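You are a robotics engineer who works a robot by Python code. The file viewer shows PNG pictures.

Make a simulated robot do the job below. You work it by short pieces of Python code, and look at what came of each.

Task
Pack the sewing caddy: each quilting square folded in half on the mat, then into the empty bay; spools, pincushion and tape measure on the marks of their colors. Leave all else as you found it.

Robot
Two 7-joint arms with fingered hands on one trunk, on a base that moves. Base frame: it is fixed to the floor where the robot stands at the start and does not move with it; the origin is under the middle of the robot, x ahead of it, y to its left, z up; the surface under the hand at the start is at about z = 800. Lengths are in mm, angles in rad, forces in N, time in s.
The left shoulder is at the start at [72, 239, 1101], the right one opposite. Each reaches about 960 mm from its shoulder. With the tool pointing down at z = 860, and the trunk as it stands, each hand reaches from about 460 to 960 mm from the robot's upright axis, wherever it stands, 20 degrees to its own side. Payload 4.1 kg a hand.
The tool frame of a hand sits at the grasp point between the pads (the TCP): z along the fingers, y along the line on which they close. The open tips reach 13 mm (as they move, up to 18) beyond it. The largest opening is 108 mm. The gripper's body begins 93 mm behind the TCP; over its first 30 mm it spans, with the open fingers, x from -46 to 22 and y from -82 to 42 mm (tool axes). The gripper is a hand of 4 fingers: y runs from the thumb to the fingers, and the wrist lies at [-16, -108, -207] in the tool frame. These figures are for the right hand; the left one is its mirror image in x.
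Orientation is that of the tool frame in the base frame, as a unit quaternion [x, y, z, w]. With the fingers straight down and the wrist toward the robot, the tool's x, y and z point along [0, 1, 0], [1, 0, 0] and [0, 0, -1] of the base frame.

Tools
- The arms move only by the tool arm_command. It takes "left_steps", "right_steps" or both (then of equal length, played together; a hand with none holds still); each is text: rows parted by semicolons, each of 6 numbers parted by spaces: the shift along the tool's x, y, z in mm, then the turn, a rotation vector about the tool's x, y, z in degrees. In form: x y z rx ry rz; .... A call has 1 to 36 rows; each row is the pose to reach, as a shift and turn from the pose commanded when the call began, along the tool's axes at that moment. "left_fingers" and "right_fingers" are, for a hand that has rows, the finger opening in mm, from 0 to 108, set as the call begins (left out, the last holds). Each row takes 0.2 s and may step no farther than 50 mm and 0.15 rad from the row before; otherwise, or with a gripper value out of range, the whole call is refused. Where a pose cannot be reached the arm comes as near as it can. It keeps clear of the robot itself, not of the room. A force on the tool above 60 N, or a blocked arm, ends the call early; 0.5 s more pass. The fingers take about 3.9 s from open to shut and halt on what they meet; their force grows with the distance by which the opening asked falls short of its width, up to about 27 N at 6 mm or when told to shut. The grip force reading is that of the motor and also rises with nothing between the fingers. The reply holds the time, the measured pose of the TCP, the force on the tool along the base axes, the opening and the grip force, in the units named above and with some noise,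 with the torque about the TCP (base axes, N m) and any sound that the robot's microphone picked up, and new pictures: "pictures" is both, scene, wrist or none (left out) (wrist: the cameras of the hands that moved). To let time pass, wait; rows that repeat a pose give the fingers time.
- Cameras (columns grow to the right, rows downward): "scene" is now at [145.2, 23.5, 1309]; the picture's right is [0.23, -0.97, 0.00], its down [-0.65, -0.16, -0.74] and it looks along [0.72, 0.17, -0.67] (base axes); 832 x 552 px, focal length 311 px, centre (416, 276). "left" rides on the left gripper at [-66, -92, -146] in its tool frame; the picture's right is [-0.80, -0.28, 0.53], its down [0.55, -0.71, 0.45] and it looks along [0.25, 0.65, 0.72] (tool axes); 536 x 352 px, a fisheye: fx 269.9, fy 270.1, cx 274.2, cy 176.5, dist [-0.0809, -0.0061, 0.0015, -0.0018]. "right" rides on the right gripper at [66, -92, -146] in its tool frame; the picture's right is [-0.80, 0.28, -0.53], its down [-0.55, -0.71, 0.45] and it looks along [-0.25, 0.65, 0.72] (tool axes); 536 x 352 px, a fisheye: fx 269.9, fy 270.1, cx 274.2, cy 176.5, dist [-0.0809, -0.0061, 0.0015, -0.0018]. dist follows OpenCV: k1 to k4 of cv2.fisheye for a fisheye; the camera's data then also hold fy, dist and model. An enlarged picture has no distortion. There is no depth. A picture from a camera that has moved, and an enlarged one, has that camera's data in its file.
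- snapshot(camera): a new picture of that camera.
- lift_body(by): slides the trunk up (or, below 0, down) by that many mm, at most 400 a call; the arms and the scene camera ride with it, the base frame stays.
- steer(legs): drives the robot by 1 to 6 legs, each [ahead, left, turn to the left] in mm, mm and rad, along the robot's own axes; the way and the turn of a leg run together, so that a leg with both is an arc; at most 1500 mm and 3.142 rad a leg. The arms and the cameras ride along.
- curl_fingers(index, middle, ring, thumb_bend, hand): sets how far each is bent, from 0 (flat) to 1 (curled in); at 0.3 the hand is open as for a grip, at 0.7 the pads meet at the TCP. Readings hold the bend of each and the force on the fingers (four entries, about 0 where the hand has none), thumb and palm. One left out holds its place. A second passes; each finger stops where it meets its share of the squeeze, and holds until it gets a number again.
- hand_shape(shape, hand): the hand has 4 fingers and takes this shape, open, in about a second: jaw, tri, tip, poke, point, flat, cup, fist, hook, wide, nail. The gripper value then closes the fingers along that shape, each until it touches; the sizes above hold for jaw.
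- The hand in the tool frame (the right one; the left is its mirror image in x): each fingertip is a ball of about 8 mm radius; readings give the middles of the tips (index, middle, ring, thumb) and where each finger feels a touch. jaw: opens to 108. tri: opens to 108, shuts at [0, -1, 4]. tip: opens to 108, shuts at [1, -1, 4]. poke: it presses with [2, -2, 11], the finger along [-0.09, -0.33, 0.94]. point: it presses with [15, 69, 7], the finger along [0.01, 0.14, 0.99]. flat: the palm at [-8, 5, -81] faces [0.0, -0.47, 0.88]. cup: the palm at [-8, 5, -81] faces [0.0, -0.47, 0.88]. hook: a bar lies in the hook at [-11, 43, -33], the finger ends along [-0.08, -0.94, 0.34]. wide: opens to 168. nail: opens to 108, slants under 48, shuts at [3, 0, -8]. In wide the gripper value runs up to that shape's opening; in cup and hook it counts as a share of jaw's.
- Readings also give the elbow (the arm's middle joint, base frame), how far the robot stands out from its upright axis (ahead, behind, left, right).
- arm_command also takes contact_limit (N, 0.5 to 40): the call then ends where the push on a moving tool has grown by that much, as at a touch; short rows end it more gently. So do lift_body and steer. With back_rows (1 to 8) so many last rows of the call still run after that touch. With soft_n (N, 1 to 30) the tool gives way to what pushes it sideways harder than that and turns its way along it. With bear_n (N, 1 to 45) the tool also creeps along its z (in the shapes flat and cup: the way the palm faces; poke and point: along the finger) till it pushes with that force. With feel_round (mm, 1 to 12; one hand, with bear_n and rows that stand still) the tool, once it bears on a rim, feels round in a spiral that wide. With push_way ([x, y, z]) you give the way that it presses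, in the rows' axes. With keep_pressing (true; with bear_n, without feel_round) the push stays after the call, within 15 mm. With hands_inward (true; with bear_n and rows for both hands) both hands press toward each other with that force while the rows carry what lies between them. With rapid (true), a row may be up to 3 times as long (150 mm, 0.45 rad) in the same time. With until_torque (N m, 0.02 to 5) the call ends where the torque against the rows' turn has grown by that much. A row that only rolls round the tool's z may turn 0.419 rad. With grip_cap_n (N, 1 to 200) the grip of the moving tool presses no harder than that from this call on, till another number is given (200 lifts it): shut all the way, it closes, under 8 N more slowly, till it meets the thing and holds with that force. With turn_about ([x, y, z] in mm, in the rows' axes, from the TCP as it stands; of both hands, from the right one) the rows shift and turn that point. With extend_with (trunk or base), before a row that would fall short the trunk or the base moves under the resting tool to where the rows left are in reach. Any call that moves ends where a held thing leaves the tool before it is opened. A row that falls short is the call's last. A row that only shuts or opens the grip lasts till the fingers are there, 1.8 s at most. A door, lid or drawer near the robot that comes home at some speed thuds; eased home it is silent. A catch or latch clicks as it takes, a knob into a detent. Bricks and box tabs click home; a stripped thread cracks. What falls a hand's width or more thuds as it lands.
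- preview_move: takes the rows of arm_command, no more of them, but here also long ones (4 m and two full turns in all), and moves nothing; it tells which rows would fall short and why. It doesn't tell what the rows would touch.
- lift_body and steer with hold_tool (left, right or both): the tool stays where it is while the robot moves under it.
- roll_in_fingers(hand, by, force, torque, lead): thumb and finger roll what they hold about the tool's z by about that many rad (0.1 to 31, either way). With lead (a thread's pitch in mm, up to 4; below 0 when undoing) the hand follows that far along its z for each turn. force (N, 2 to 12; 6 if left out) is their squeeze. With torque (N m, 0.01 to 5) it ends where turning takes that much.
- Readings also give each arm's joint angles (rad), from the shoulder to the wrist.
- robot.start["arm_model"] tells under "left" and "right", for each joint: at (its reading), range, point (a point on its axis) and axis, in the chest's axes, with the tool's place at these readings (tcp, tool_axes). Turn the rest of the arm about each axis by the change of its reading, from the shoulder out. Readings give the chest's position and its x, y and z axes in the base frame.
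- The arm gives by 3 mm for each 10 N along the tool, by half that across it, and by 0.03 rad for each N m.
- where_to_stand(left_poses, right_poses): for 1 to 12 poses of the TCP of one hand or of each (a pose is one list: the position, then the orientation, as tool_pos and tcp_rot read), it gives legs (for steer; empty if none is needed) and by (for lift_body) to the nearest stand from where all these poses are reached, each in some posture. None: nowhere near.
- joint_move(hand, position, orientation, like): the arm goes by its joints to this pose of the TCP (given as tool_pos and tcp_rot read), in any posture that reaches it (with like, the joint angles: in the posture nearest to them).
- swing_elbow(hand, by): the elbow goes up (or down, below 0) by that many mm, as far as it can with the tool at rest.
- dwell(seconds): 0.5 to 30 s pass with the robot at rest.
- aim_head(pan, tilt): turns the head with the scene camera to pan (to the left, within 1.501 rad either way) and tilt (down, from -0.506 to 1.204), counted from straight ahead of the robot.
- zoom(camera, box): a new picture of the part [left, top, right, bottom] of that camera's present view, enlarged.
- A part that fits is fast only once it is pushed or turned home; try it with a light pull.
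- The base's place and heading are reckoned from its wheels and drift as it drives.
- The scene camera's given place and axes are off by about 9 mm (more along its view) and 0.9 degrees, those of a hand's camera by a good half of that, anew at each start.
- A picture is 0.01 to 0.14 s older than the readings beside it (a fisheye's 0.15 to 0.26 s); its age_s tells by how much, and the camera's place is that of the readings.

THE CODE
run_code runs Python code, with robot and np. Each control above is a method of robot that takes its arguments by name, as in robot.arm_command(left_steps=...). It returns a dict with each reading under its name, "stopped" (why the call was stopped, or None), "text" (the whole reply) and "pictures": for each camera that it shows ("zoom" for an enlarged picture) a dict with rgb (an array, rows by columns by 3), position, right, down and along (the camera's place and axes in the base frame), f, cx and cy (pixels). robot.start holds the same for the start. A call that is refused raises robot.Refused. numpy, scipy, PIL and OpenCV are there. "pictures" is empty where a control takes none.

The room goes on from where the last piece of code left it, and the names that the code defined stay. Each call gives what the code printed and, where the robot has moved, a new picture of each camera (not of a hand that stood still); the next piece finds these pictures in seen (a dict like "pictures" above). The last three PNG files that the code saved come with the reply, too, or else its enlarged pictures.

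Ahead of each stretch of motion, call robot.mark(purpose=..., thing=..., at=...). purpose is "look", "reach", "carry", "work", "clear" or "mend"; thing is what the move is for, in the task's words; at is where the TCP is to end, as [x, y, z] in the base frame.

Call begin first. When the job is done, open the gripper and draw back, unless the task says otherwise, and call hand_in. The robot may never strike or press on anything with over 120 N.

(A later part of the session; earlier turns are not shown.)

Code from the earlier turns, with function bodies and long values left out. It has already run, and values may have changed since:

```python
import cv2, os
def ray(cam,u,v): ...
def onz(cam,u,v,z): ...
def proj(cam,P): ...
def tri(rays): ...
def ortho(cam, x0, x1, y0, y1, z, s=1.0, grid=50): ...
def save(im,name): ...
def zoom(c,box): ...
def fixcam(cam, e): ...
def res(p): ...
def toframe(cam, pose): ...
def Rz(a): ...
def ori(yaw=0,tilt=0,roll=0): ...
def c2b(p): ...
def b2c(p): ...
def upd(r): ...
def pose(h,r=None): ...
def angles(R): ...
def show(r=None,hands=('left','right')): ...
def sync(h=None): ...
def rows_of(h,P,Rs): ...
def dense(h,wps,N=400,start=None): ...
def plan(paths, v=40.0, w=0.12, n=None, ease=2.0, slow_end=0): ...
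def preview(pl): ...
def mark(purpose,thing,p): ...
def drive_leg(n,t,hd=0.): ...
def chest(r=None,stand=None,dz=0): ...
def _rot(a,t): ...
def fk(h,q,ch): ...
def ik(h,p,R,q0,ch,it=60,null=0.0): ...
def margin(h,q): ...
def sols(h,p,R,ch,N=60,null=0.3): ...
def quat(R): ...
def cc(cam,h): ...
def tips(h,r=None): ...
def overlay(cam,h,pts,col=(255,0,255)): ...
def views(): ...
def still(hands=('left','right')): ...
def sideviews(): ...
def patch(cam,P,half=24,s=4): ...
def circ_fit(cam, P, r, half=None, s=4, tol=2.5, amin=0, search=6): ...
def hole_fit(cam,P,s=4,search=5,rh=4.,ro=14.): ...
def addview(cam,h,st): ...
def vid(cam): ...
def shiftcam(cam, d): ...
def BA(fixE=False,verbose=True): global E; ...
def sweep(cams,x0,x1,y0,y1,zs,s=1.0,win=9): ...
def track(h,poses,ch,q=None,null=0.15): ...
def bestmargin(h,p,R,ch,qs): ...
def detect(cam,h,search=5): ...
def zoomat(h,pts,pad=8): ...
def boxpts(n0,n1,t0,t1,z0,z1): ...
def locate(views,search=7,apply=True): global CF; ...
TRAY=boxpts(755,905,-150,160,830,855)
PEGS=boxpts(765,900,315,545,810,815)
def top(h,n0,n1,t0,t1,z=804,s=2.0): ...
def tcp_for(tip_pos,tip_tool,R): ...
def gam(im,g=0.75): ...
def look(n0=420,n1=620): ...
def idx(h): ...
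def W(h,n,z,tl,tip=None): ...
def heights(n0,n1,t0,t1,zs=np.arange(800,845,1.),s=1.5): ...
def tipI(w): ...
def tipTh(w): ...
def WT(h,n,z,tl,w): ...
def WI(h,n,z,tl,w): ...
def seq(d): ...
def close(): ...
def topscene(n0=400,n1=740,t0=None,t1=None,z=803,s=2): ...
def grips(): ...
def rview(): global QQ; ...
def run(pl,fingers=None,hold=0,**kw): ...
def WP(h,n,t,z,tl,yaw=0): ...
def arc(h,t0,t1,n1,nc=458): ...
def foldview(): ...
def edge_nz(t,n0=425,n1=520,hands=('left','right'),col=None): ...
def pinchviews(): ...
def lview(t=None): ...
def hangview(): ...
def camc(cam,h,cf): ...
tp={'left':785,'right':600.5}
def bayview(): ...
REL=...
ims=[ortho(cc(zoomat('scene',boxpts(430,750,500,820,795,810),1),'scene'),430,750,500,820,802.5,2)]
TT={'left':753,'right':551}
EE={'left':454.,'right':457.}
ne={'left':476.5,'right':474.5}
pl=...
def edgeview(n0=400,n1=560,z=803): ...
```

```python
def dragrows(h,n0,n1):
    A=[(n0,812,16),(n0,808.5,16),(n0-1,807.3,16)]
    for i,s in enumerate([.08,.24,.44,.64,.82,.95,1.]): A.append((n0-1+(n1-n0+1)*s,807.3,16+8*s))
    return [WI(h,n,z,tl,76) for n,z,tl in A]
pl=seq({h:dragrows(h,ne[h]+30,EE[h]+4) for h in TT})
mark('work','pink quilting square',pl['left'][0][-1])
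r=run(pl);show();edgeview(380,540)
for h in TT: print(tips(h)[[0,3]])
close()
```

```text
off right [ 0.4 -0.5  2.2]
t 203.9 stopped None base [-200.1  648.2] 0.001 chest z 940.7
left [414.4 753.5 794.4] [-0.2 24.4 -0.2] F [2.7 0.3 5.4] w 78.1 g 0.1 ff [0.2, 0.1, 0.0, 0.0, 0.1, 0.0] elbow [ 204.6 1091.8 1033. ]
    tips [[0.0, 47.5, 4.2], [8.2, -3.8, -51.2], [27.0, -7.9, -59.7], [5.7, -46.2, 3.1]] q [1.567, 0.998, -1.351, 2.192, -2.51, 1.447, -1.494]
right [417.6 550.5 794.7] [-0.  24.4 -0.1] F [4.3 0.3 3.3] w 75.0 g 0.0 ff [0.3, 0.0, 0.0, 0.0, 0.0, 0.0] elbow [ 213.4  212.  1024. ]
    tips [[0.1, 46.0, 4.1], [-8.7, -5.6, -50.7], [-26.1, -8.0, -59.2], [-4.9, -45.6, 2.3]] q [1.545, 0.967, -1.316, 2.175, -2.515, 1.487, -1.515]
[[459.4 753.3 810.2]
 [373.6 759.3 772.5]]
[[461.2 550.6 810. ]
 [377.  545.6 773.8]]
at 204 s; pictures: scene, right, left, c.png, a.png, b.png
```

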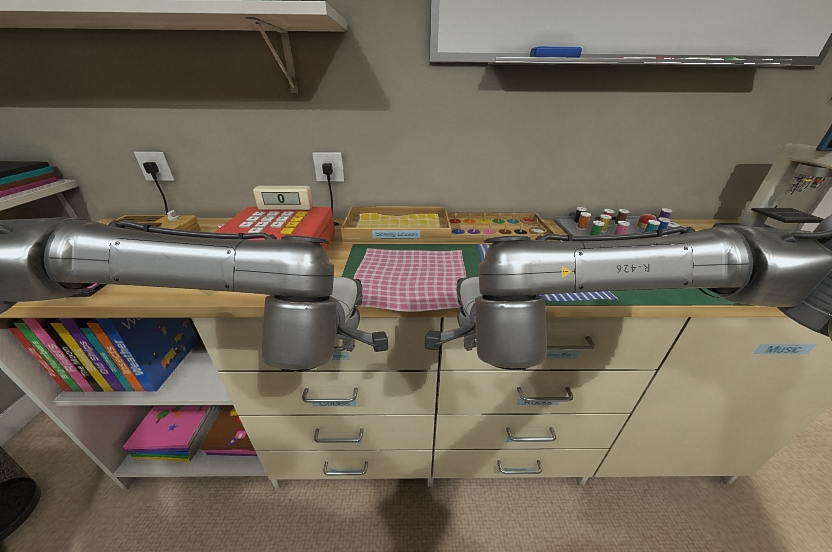

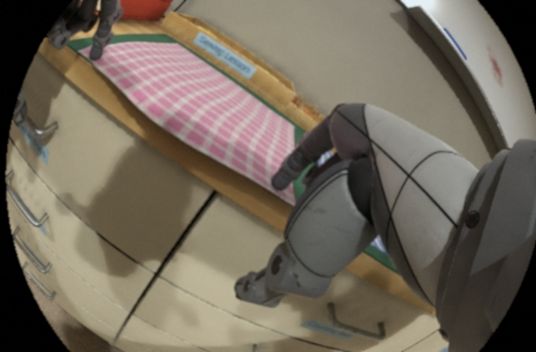

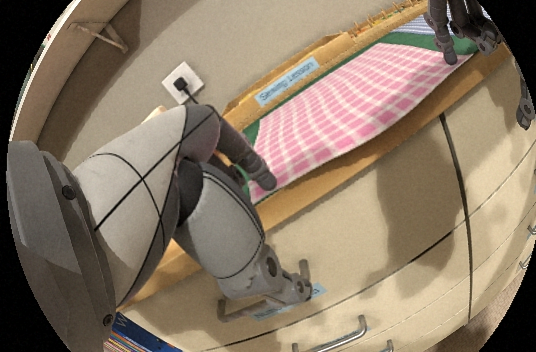

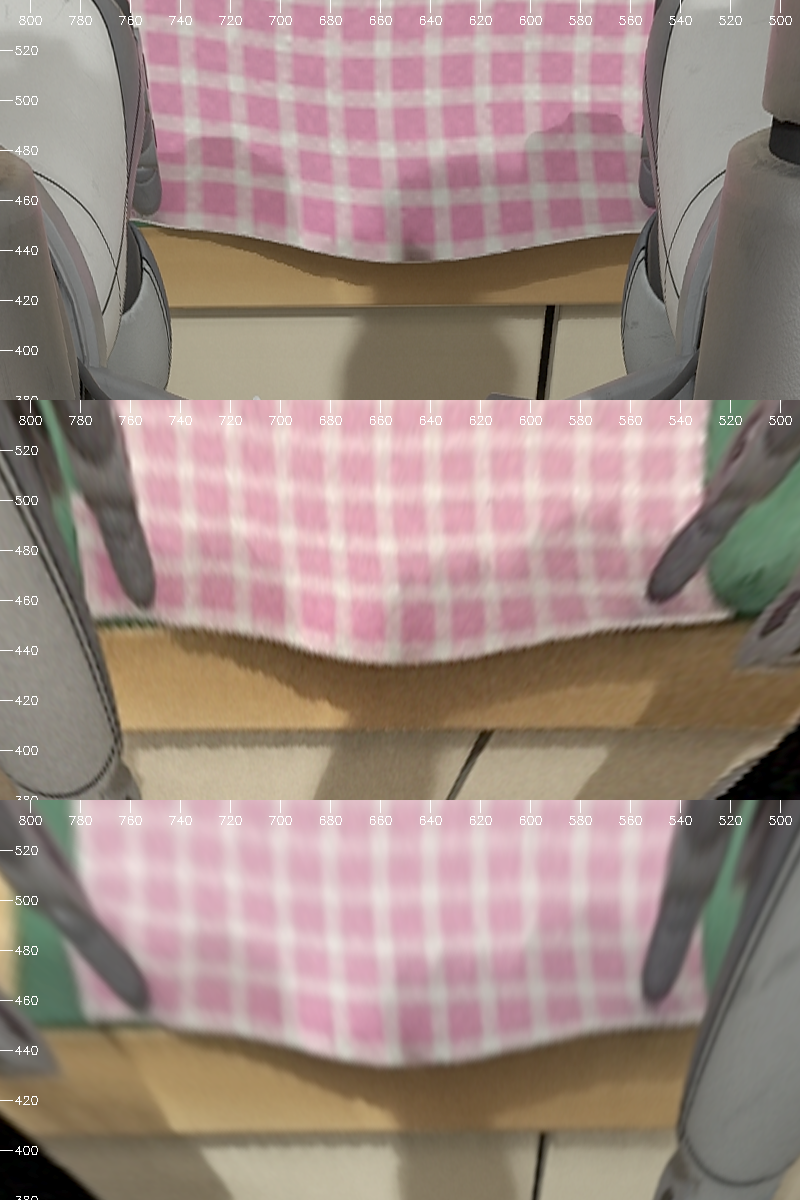

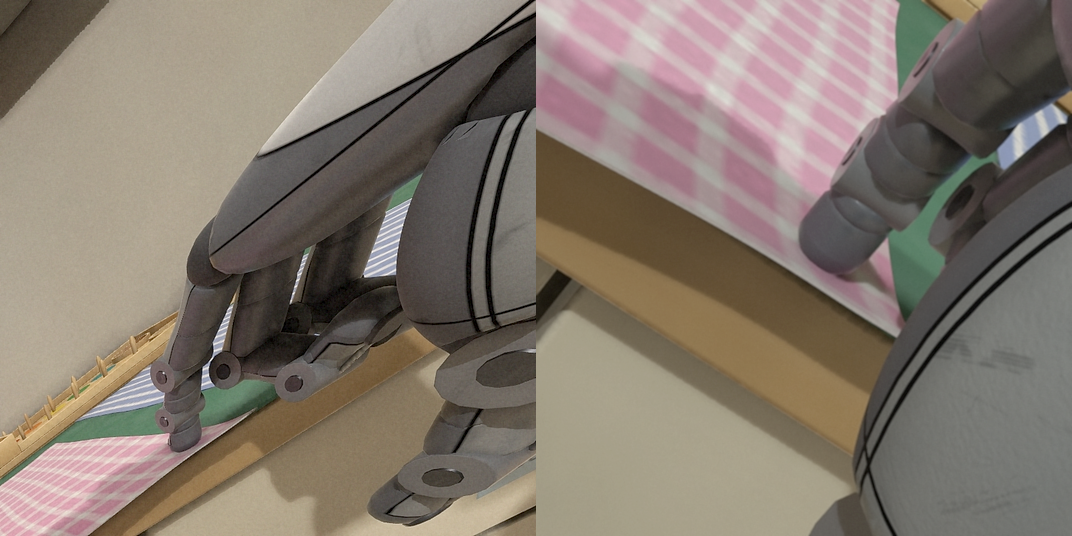

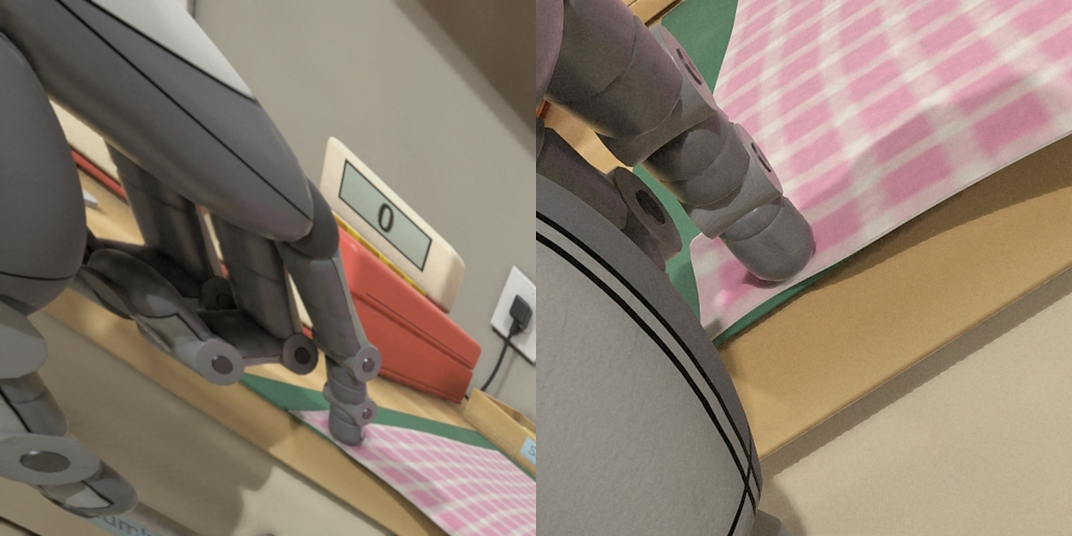

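```python
def stroke(h,na,n0,n1,tl0=24):
    A=[(na+2,815,tl0-1),(na+14,822,tl0-3),((na+n0)/2+8,824,19),(n0-4,820,17),(n0,812,16),(n0,808.5,16),(n0-1,807.3,16)]
    for s in [.1,.32,.58,.82,.96,1.]: A.append((n0-1+(n1-n0+1)*s,807.3,16+3*s))
    return [WI(h,n,z,tl,76) for n,z,tl in A]
pl=seq({'left':stroke('left',458,514,483),'right':stroke('right',461,514,490)})
mark('work','pink quilting square',pl['left'][0][-1])
r=run(pl);show();edgeview(380,540)
for h in TT: print(tips(h)[[0,3]])
close()
```

```text
off right [-0.6 -0.   2.4]
t 207.5 stopped None base [-200.1  648.2] 0.001 chest z 940.7
left [438.3 752.8 798.3] [-0.3 19.2 -0.1] F [1.  0.3 2.9] w 75.4 g 0.1 ff [0.4, 0.0, 0.1, 0.1, 0.0, 0.0] elbow [ 204.8 1089.6 1038. ]
    tips [[0.2, 45.9, 3.9], [8.2, -3.8, -51.2], [27.0, -7.9, -59.7], [5.7, -46.2, 3.1]] q [1.581, 0.997, -1.339, 2.054, -2.382, 1.351, -1.609]
right [444.5 551.  798.8] [-0.  19.3 -0.1] F [4.7 1.1 3.3] w 79.4 g 0.1 ff [0.3, 0.1, 0.0, 0.0, 0.0, 0.1] elbow [ 212.8  213.3 1028. ]
    tips [[0.5, 46.8, 3.6], [-8.7, -5.6, -50.7], [-26.1, -8.0, -59.2], [-4.9, -45.6, 2.3]] q [1.557, 0.967, -1.302, 2.028, -2.393, 1.384, -1.627]
[[482.9 752.8 809.7]
 [395.7 758.7 780.2]]
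[[489.9 551.4 810.9]
 [402.2 546.1 781.6]]
at 208 s; pictures: scene, right, left, c.png, a.png, b.png
```

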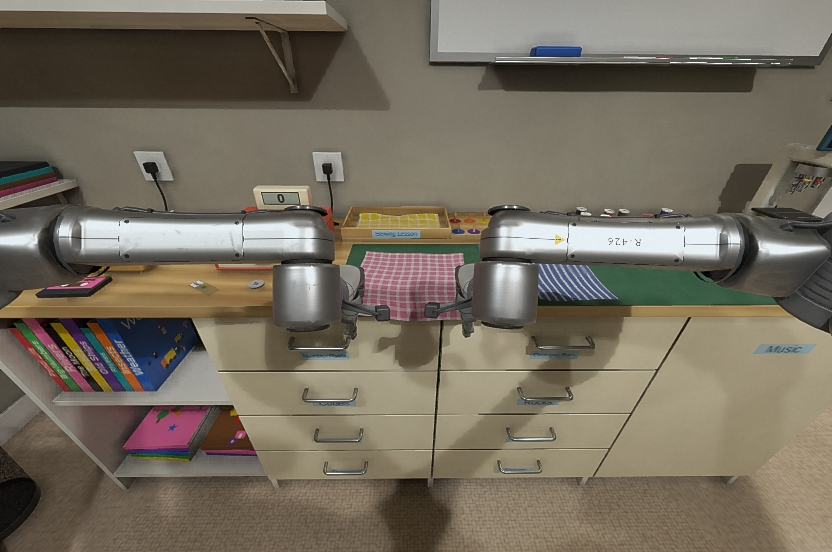

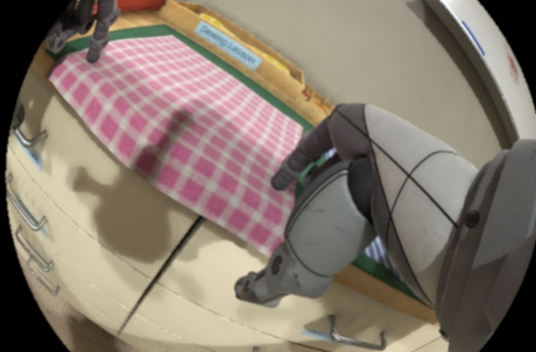

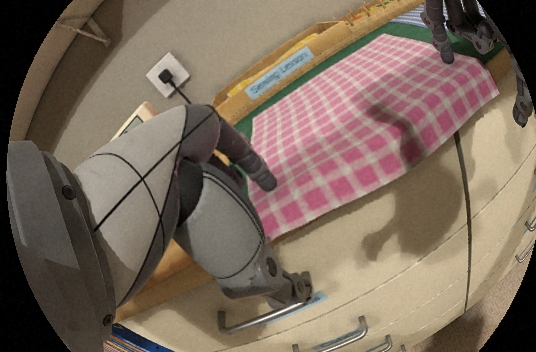

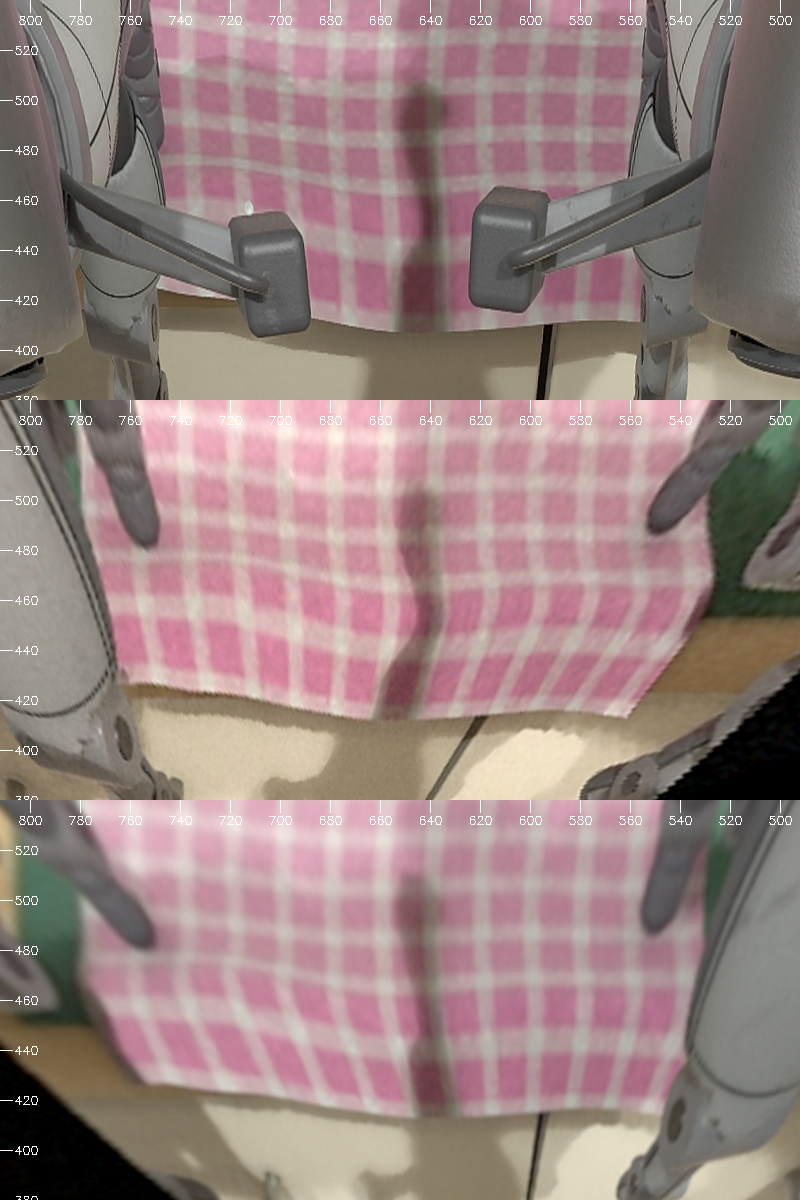

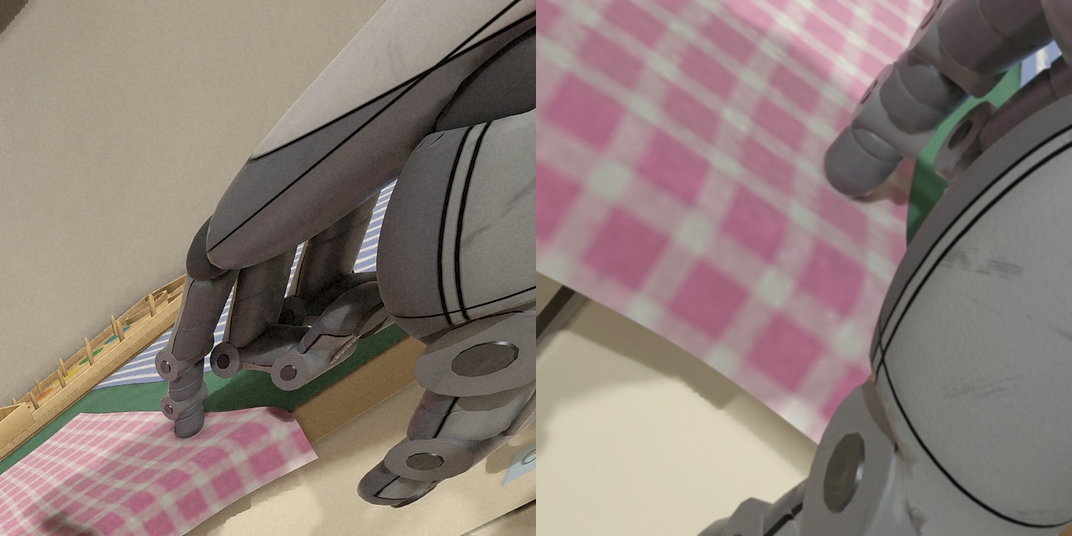

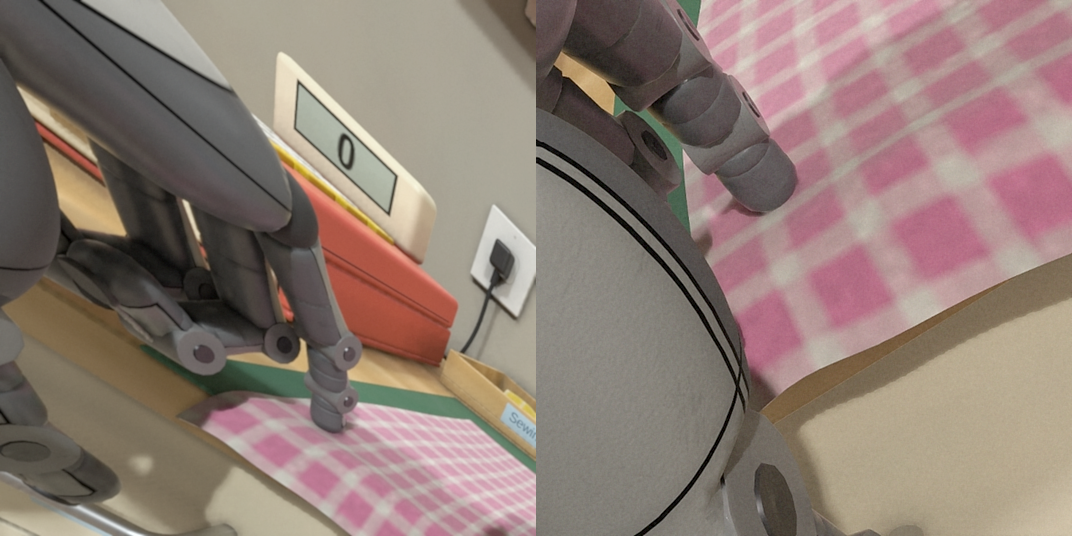

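```python
def backrows(h,n0,d):
    return [WI(h,n0+d*s,z,tl,76) for s,z,tl in [(0.03,807.8,15),(0.15,808,9),(0.35,808,4),(0.65,808,2),(0.9,808,2),(1,808,2)]]
pl=seq({'left':backrows('left',483,15),'right':backrows('right',490,12)})
mark('work','pink quilting square',pl['left'][0][-1])
r=run(pl);show();edgeview(380,540)
for h in TT: print(tips(h)[[0,3]])
close()
```

```text
off left [-1.9 -0.1  3.8]
  off right [-2.8 -0.3  4. ]
t 209.9 stopped None base [-200.3  648.2] 0.001 chest z 940.7
left [449.9 752.9 814.5] [-0.4  2.7  0.1] F [-4.1  0.1  4.7] w 77.0 g 0.0 ff [0.1, 0.0, 0.0, 0.0, 0.0, 0.0] elbow [ 209.9 1077.9 1049. ]
    tips [[0.0, 40.5, 4.6], [8.2, -3.8, -51.2], [27.0, -7.9, -59.7], [5.7, -46.2, 3.1]] q [1.621, 0.97, -1.314, 1.768, -1.988, 1.297, -1.922]
right [453.1 550.7 814.7] [-0.3  2.6  0.3] F [-6.2 -2.4  6.9] w 72.6 g 0.1 ff [0.7, 0.0, 0.1, 0.0, 0.0, 0.0] elbow [ 216.8  223.5 1039. ]
    tips [[0.3, 38.9, 4.6], [-8.7, -5.6, -50.7], [-26.1, -8.0, -59.2], [-4.9, -45.6, 2.3]] q [1.593, 0.944, -1.269, 1.752, -2.007, 1.332, -1.92]
[[490.6 752.6 811.8]
 [404.  758.9 809.2]]
[[492.2 550.8 811.9]
 [407.7 546.  810.3]]
at 210 s; pictures: scene, right, left, c.png, a.png, b.png
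```

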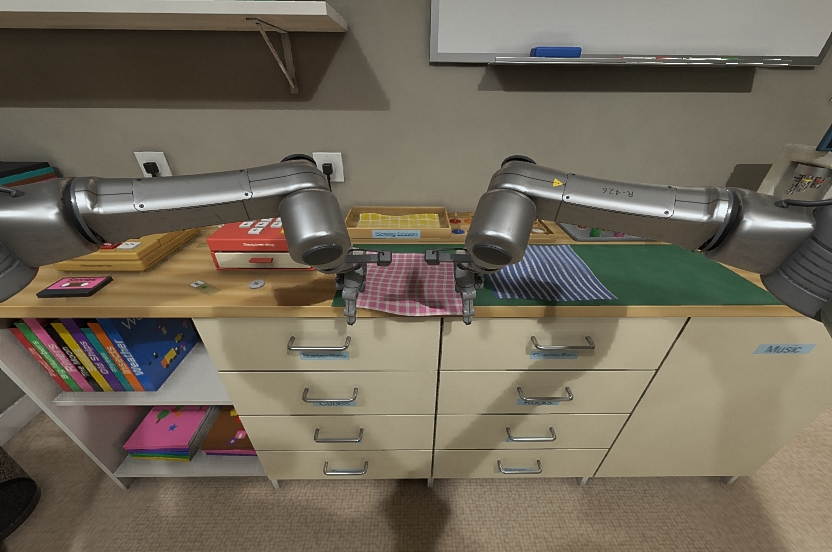

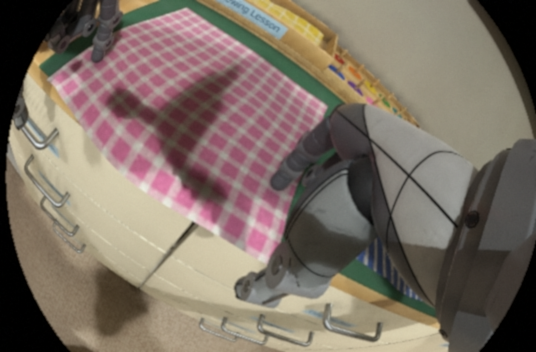

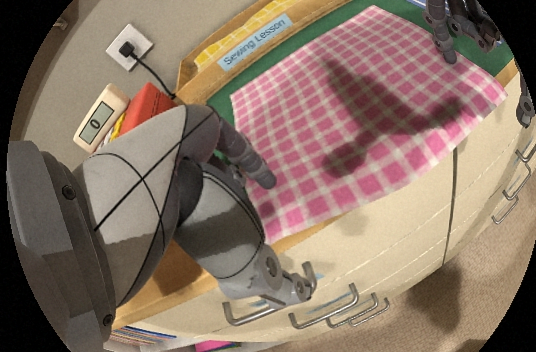

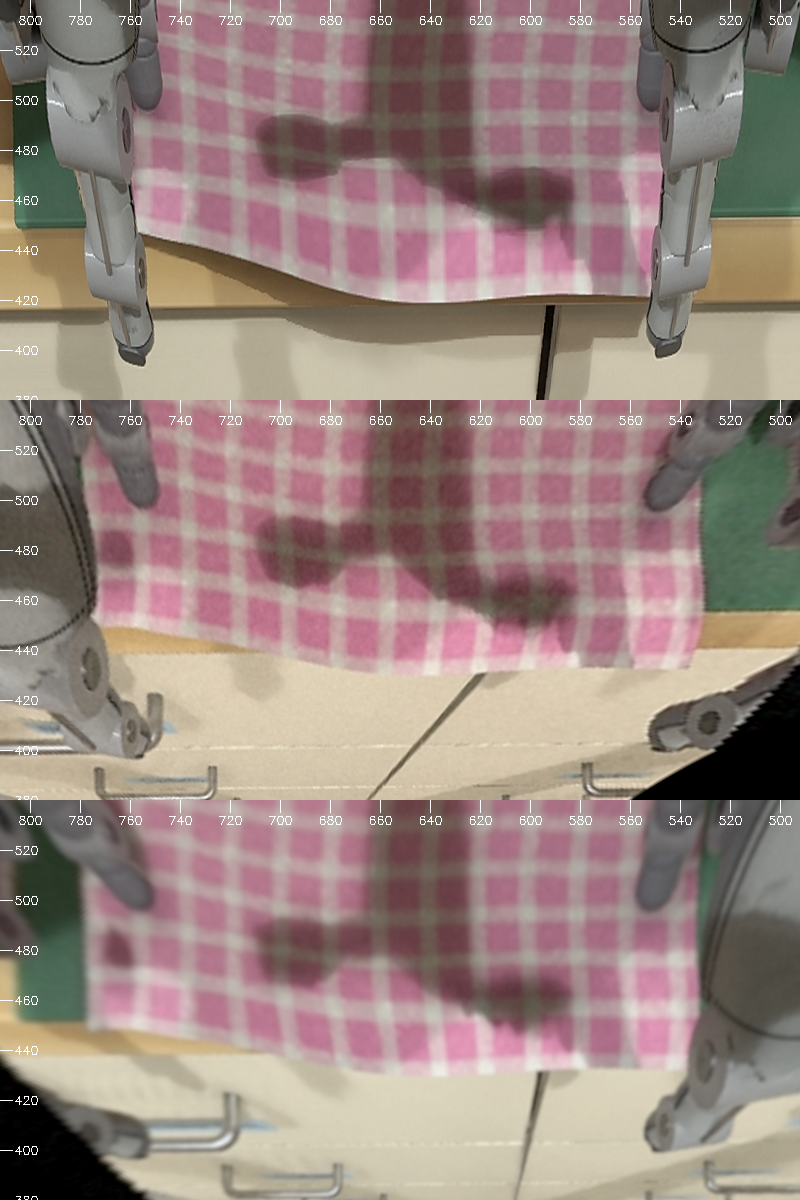

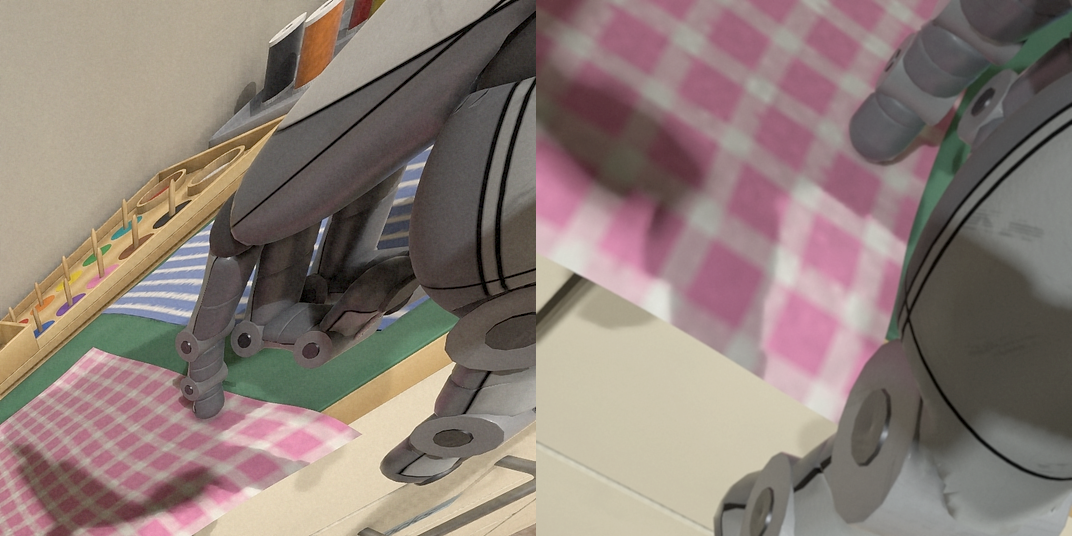

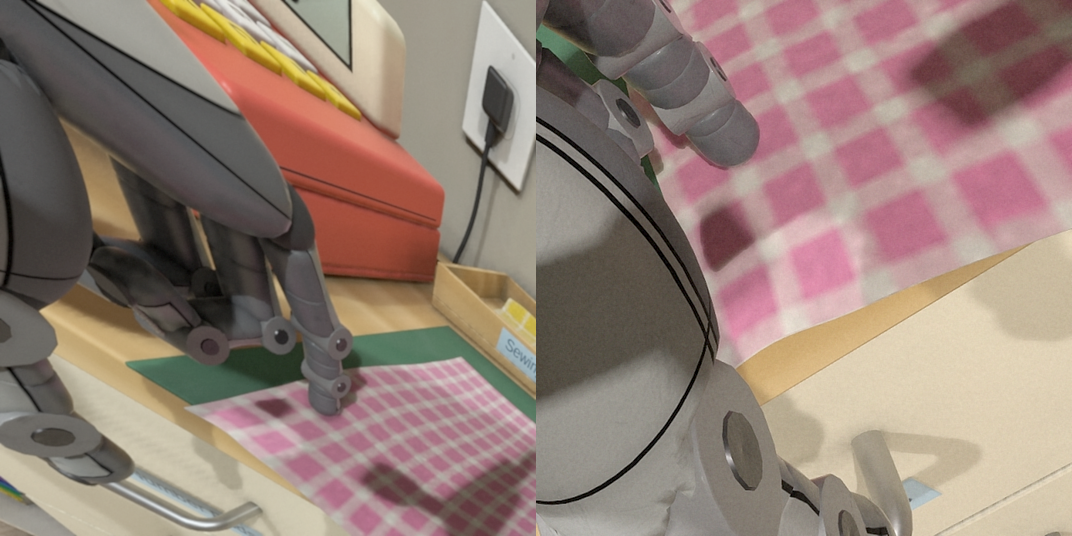

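```python
L=[WI('left',n,z,tl,76) for n,z,tl in [(495,807.8,3.5),(490,807.5,7),(485.5,807.4,11),(482.5,807.4,14),(481,807.4,16),(481,807.4,16)]]
Rr=[WI('right',n,z,tl,76) for n,z,tl in [(496,811,3.5),(493,816,7),(492,821,12),(492,824,17),(492,825,21),(492,825,23)]]
pl=seq({'left':L,'right':Rr})
mark('work','pink quilting square',pl['left'][0][-1])
r=run(pl);show();edgeview(380,540)
for h in TT: print(tips(h)[[0,3]])
close()
```

```text
off left [ 0.4 -0.3  2.4]
t 212.7 stopped None base [-200.2  648.3] 0.001 chest z 940.6
left [436.  752.7 801.3] [ 0.  16.4 -0.2] F [1.1 0.  4.8] w 77.3 g 0.1 ff [0.3, 0.0, 0.1, 0.0, 0.0, 0.1] elbow [ 203.5 1089.  1042. ]
    tips [[-0.5, 46.2, 4.6], [8.2, -3.8, -51.2], [27.0, -7.9, -59.7], [5.7, -46.2, 3.1]] q [1.595, 0.998, -1.335, 2.023, -2.311, 1.34, -1.642]
right [447.7 551.  810.6] [-0.1 22.8  0.4] F [-1.3  0.5 -0.1] w 78.7 g 0.1 ff [0.0, 0.0, 0.0, 0.1, 0.0, 0.0] elbow [ 211.5  212.7 1033. ]
    tips [[0.4, 45.3, 4.8], [-8.7, -5.6, -50.7], [-26.1, -8.0, -59.2], [-4.9, -45.6, 2.3]] q [1.569, 0.972, -1.304, 2.058, -2.445, 1.396, -1.595]
[[481.6 752.3 809.9]
 [392.6 758.4 785.2]]
[[491.3 551.4 823.7]
 [406.5 546.2 790.8]]
at 213 s; pictures: scene, right, left, c.png, a.png, b.png
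```

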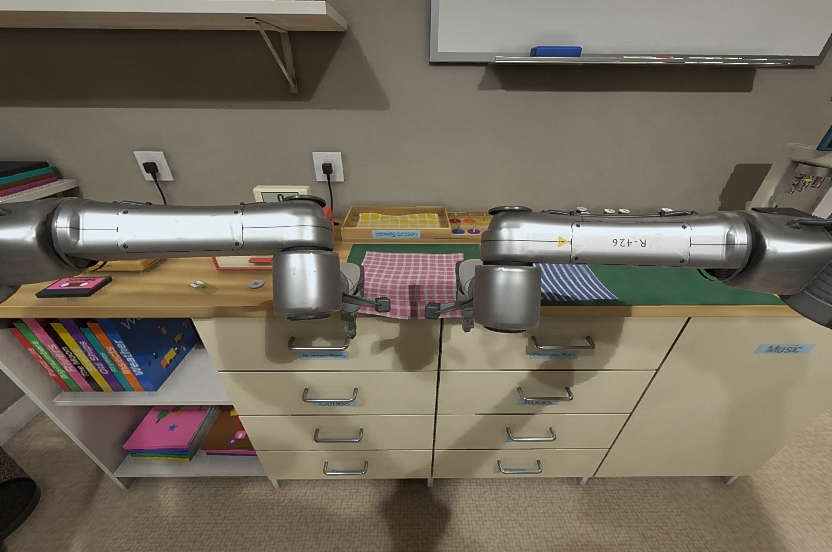

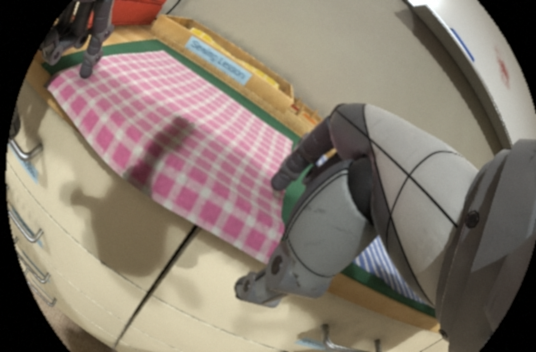

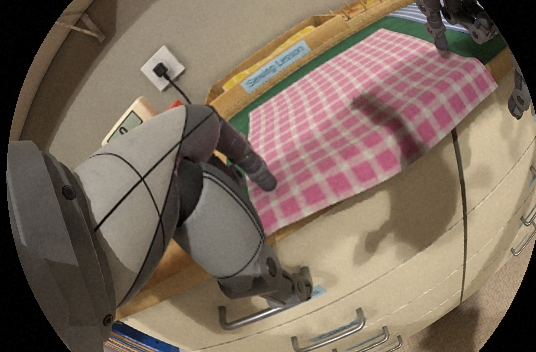

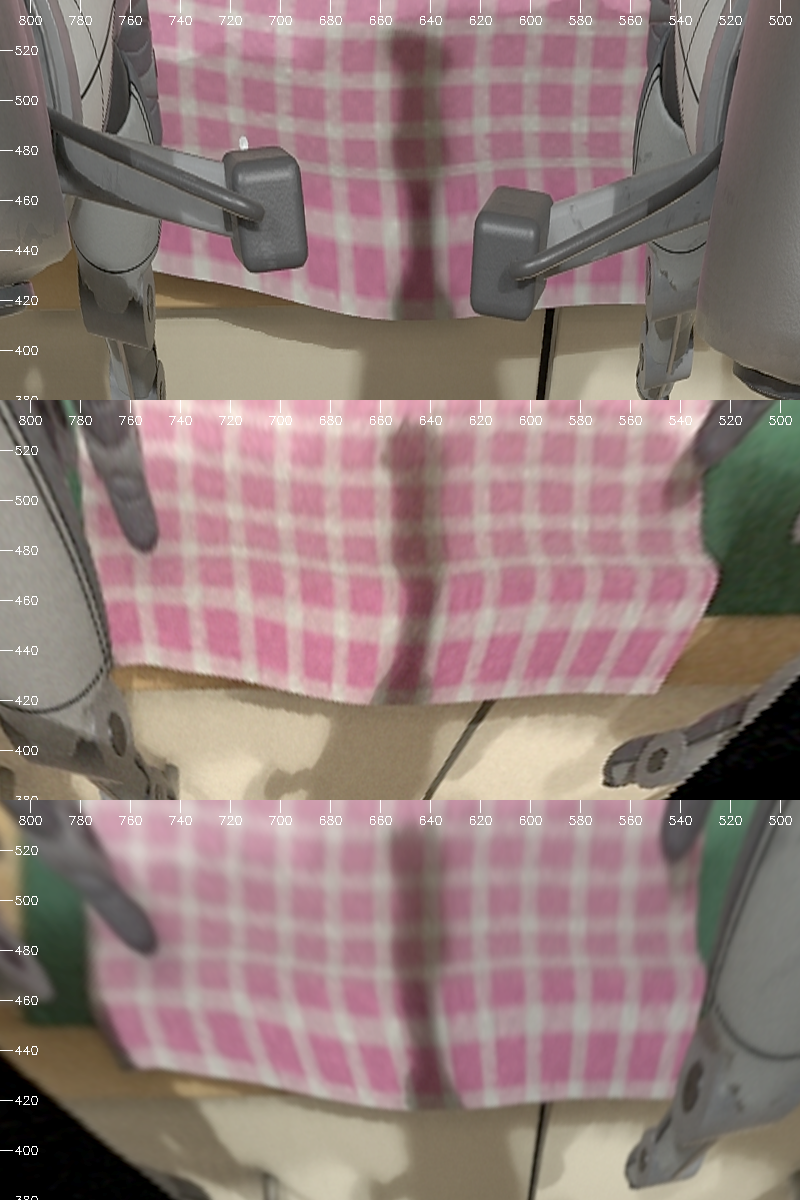

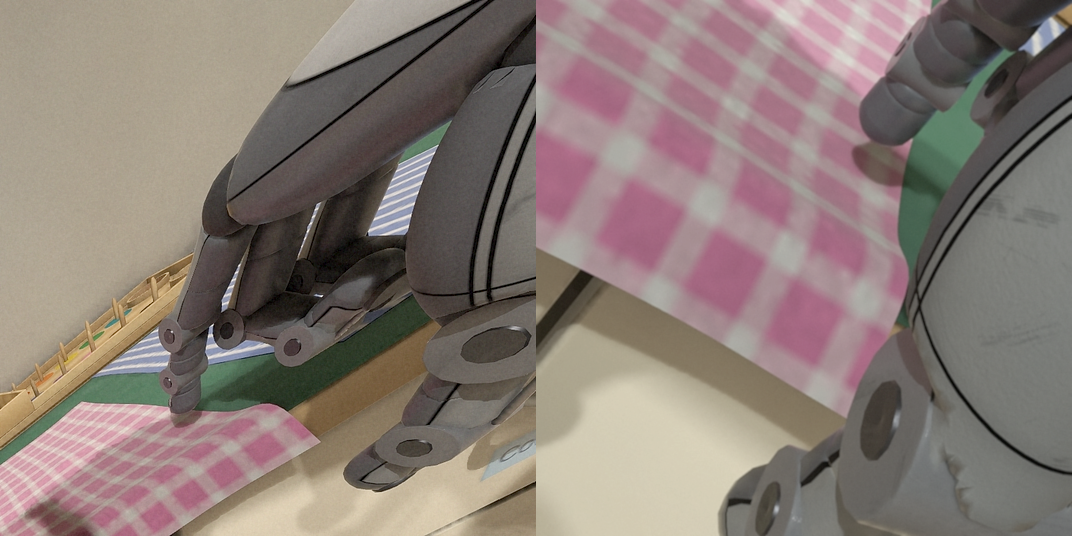

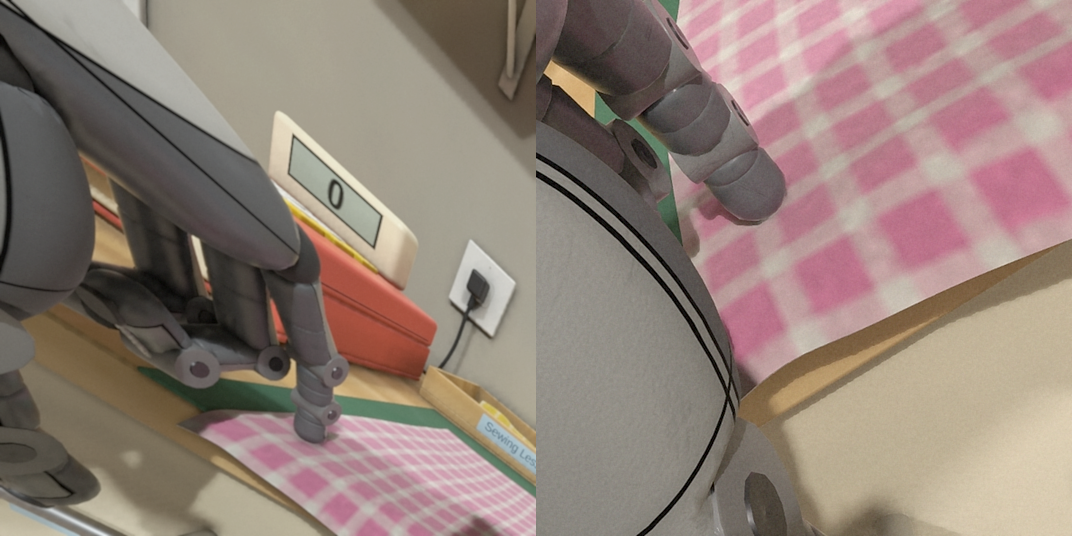

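```python
def stereo_profile(t,n0=420,n1=500,zs=np.arange(770,826,1.),half=9,cams=None,ret=False):
    # plane sweep along the left camera's rays in a strip at t : returns 3D points
    if cams is None:
        bx=boxpts(n0-10,n1,t-35,t+35,780,820);cams=[cc(zoomat(h,bx,2),h) for h in('left','right')]
    out=[]
    def samp(c,P):
        uv=proj(c,P.reshape(-1,3)).reshape(P.shape[:2]+(2,)).astype(np.float32)
        g=c.setdefault('g',cv2.GaussianBlur(c['rgb'].astype(np.float32),(0,0),3))
        return cv2.remap(g,uv[...,0],uv[...,1],cv2.INTER_LINEAR)
    for n in np.arange(n0,n1,4.):
        X,Y=np.meshgrid(np.arange(-3,3.1,.5)+n,np.arange(-half*2,half*2+.1,.5)+t,indexing='ij');P0=np.stack([X,Y,np.full(X.shape,803.)],-1)
        o=cams[0]['position'];a=samp(cams[0],P0)[...,1];a=a-a.mean(1,keepdims=True);sc=[]
        for z in zs:
            P=o+(P0-o)*((z-o[2])/(803-o[2]));b=samp(cams[1],P)[...,1];b=b-b.mean(1,keepdims=True)
            sc.append((a*b).sum()/np.sqrt((a*a).sum()*(b*b).sum()+1e-9))
        k=int(np.argmax(sc));P=o+(np.array([n,t,803.])-o)*((zs[k]-o[2])/(803-o[2]));out.append((n,P.round(1).tolist(),round(float(sc[k]),2)))
    return out,cams
o,cams=stereo_profile(735,432,500,zs=np.arange(780,822,.5))
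for x in o: print(x)
ims=[gam(ortho(c,410,490,700,790,803,7,grid=10),.7) for c in cams];save(np.hstack(ims),'a.png')
o,cams2=stereo_profile(572,422,500,zs=np.arange(780,822,.5))
for x in o: print(x)
```

```text
(np.float64(432.0), [442.3, 738.5, 793.5], 0.93)
(np.float64(436.0), [444.4, 737.8, 795.5], 0.95)
(np.float64(440.0), [446.9, 737.2, 797.0], 0.97)
(np.float64(444.0), [449.3, 736.7, 798.5], 0.96)
(np.float64(448.0), [451.1, 735.9, 800.5], 0.97)
(np.float64(452.0), [453.9, 735.6, 801.5], 0.96)
(np.float64(456.0), [456.6, 735.2, 802.5], 0.96)
(np.float64(460.0), [460.0, 735.0, 803.0], 0.93)
(np.float64(464.0), [462.6, 734.6, 804.0], 0.92)
(np.float64(468.0), [466.6, 734.6, 804.0], 0.91)
(np.float64(472.0), [470.6, 734.6, 804.0], 0.82)
(np.float64(476.0), [476.0, 735.0, 803.0], 0.83)
(np.float64(480.0), [483.0, 735.7, 801.0], 0.91)
(np.float64(484.0), [486.3, 735.6, 801.5], 0.93)
(np.float64(488.0), [489.6, 735.4, 802.0], 0.93)
(np.float64(492.0), [494.4, 735.6, 801.5], 0.93)
(np.float64(496.0), [496.8, 735.2, 802.5], 0.94)
(np.float64(422.0), [439.1, 554.9, 786.0], 0.9)
(np.float64(426.0), [441.6, 556.9, 788.0], 0.94)
(np.float64(430.0), [443.4, 559.4, 790.5], 0.96)
(np.float64(434.0), [445.0, 561.9, 793.0], 0.95)
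(np.float64(438.0), [447.1, 564.0, 795.0], 0.95)
(np.float64(442.0), [448.4, 566.5, 797.5], 0.96)
(np.float64(446.0), [450.2, 568.5, 799.5], 0.96)
(np.float64(450.0), [451.9, 570.5, 801.5], 0.96)
(np.float64(454.0), [452.7, 573.0, 804.0], 0.96)
(np.float64(458.0), [454.7, 574.5, 805.5], 0.98)
(np.float64(462.0), [457.3, 575.5, 806.5], 0.97)
(np.float64(466.0), [459.1, 577.0, 808.0], 0.98)
(np.float64(470.0), [462.3, 577.5, 808.5], 0.96)
(np.float64(474.0), [466.1, 577.5, 808.5], 0.88)
(np.float64(478.0), [475.8, 573.5, 804.5], 0.89)
(np.float64(482.0), [480.5, 573.0, 804.0], 0.96)
(np.float64(486.0), [485.2, 572.5, 803.5], 0.97)
(np.float64(490.0), [489.2, 572.5, 803.5], 0.96)
(np.float64(494.0), [494.0, 572.0, 803.0], 0.97)
(np.float64(498.0), [497.2, 572.5, 803.5], 0.97)
at 213 s; pictures: a.png
```

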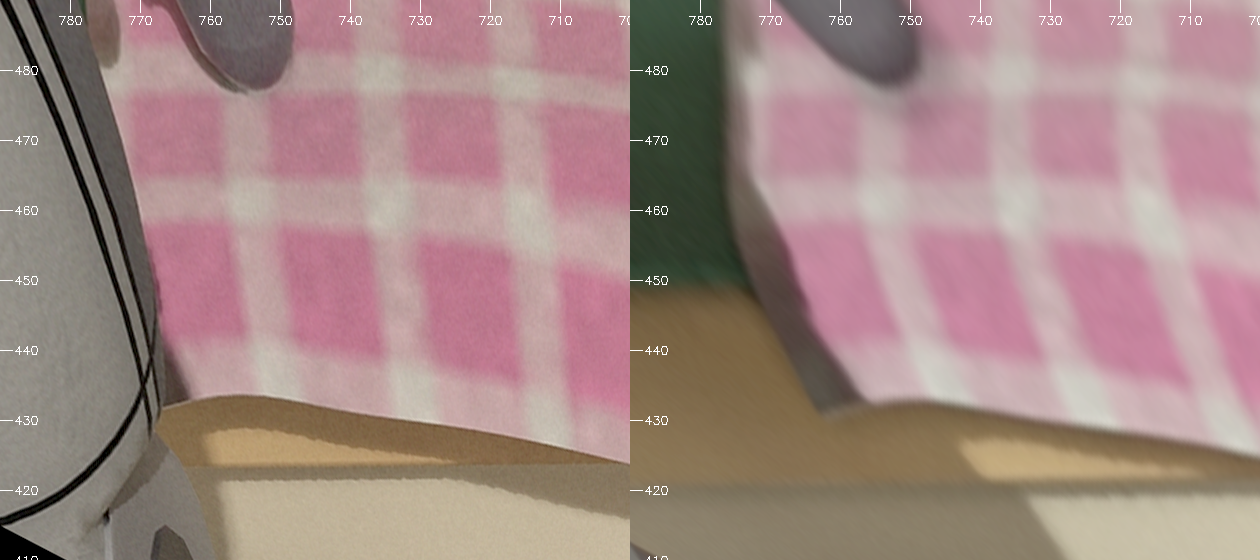

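```python
EE={'left':452.5,'right':456.}
def scoopB(h,first,zlow,w=60):
    E_=EE[h]
    return first+[WT(h,n,z,30,w) for n,z in [(E_-30,zlow+1),(E_-19,zlow),(E_-12.5,zlow+1.5),(E_-10.5,zlow+7),(E_-10.5,(zlow+7+800)/2),(E_-10.5,800),(E_-10.3,805),(E_-10,806.5)]]
L=scoopB('left',[WI('left',478,807.5,16.5,76),WI('left',476,808,17,76),WI('left',476,814,19,74),WI('left',478,820,23,69),WI('left',482,822,27,64)],777)
Rr=scoopB('right',[WI('right',492,825,23,76),WI('right',492,825,24,76),WI('right',491,824,25,74),WI('right',490,823,27,69),WI('right',490,821,29,64)],775.5)
pl=seq({'left':L,'right':Rr})
print(preview(pl)[:100])
mark('reach','pink quilting square',pl['left'][0][-1])
r=run(pl,fingers=60);show()
for h in TT: print(tips(h)[[0,3]])
close()
```

```text
every row is in reach
left fingertips at the last pose, as now bent (base frame): [[207.0, 889.0, 84
t 215.7 stopped None base [-200.2  648.3] 0.001 chest z 940.5
left [473.5 753.3 827.8] [-0.2 30.   0.1] F [-1.7  0.4 -1.2] w 61.0 g 0.1 ff [0.0, 0.0, 0.0, 0.0, 0.0, 0.0] elbow [ 205.7 1086.  1044. ]
    tips [[-0.1, 38.1, 4.4], [9.7, -3.9, -51.4], [27.0, -7.9, -59.7], [3.4, -37.8, 3.4]] q [1.604, 0.991, -1.361, 2.058, -2.569, 1.356, -1.548]
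right [477.1 550.8 827.7] [ 0.3 30.  -0.2] F [-0.7 -0.6 -0.9] w 62.9 g 0.2 ff [0.1, 0.0, 0.0, 0.1, 0.0, 0.1] elbow [ 213.6  215.2 1032. ]
    tips [[0.4, 37.8, 4.0], [-8.8, -4.3, -51.3], [-27.6, -7.4, -59.8], [-3.7, -38.5, 3.1]] q [1.573, 0.965, -1.316, 2.042, -2.576, 1.384, -1.58]
[[508.7 753.1 843.1]
 [442.5 756.8 805.9]]
[[511.8 551.3 843.1]
 [445.3 546.9 805.8]]
at 216 s; pictures: scene, right, left, a.png, b.png
```

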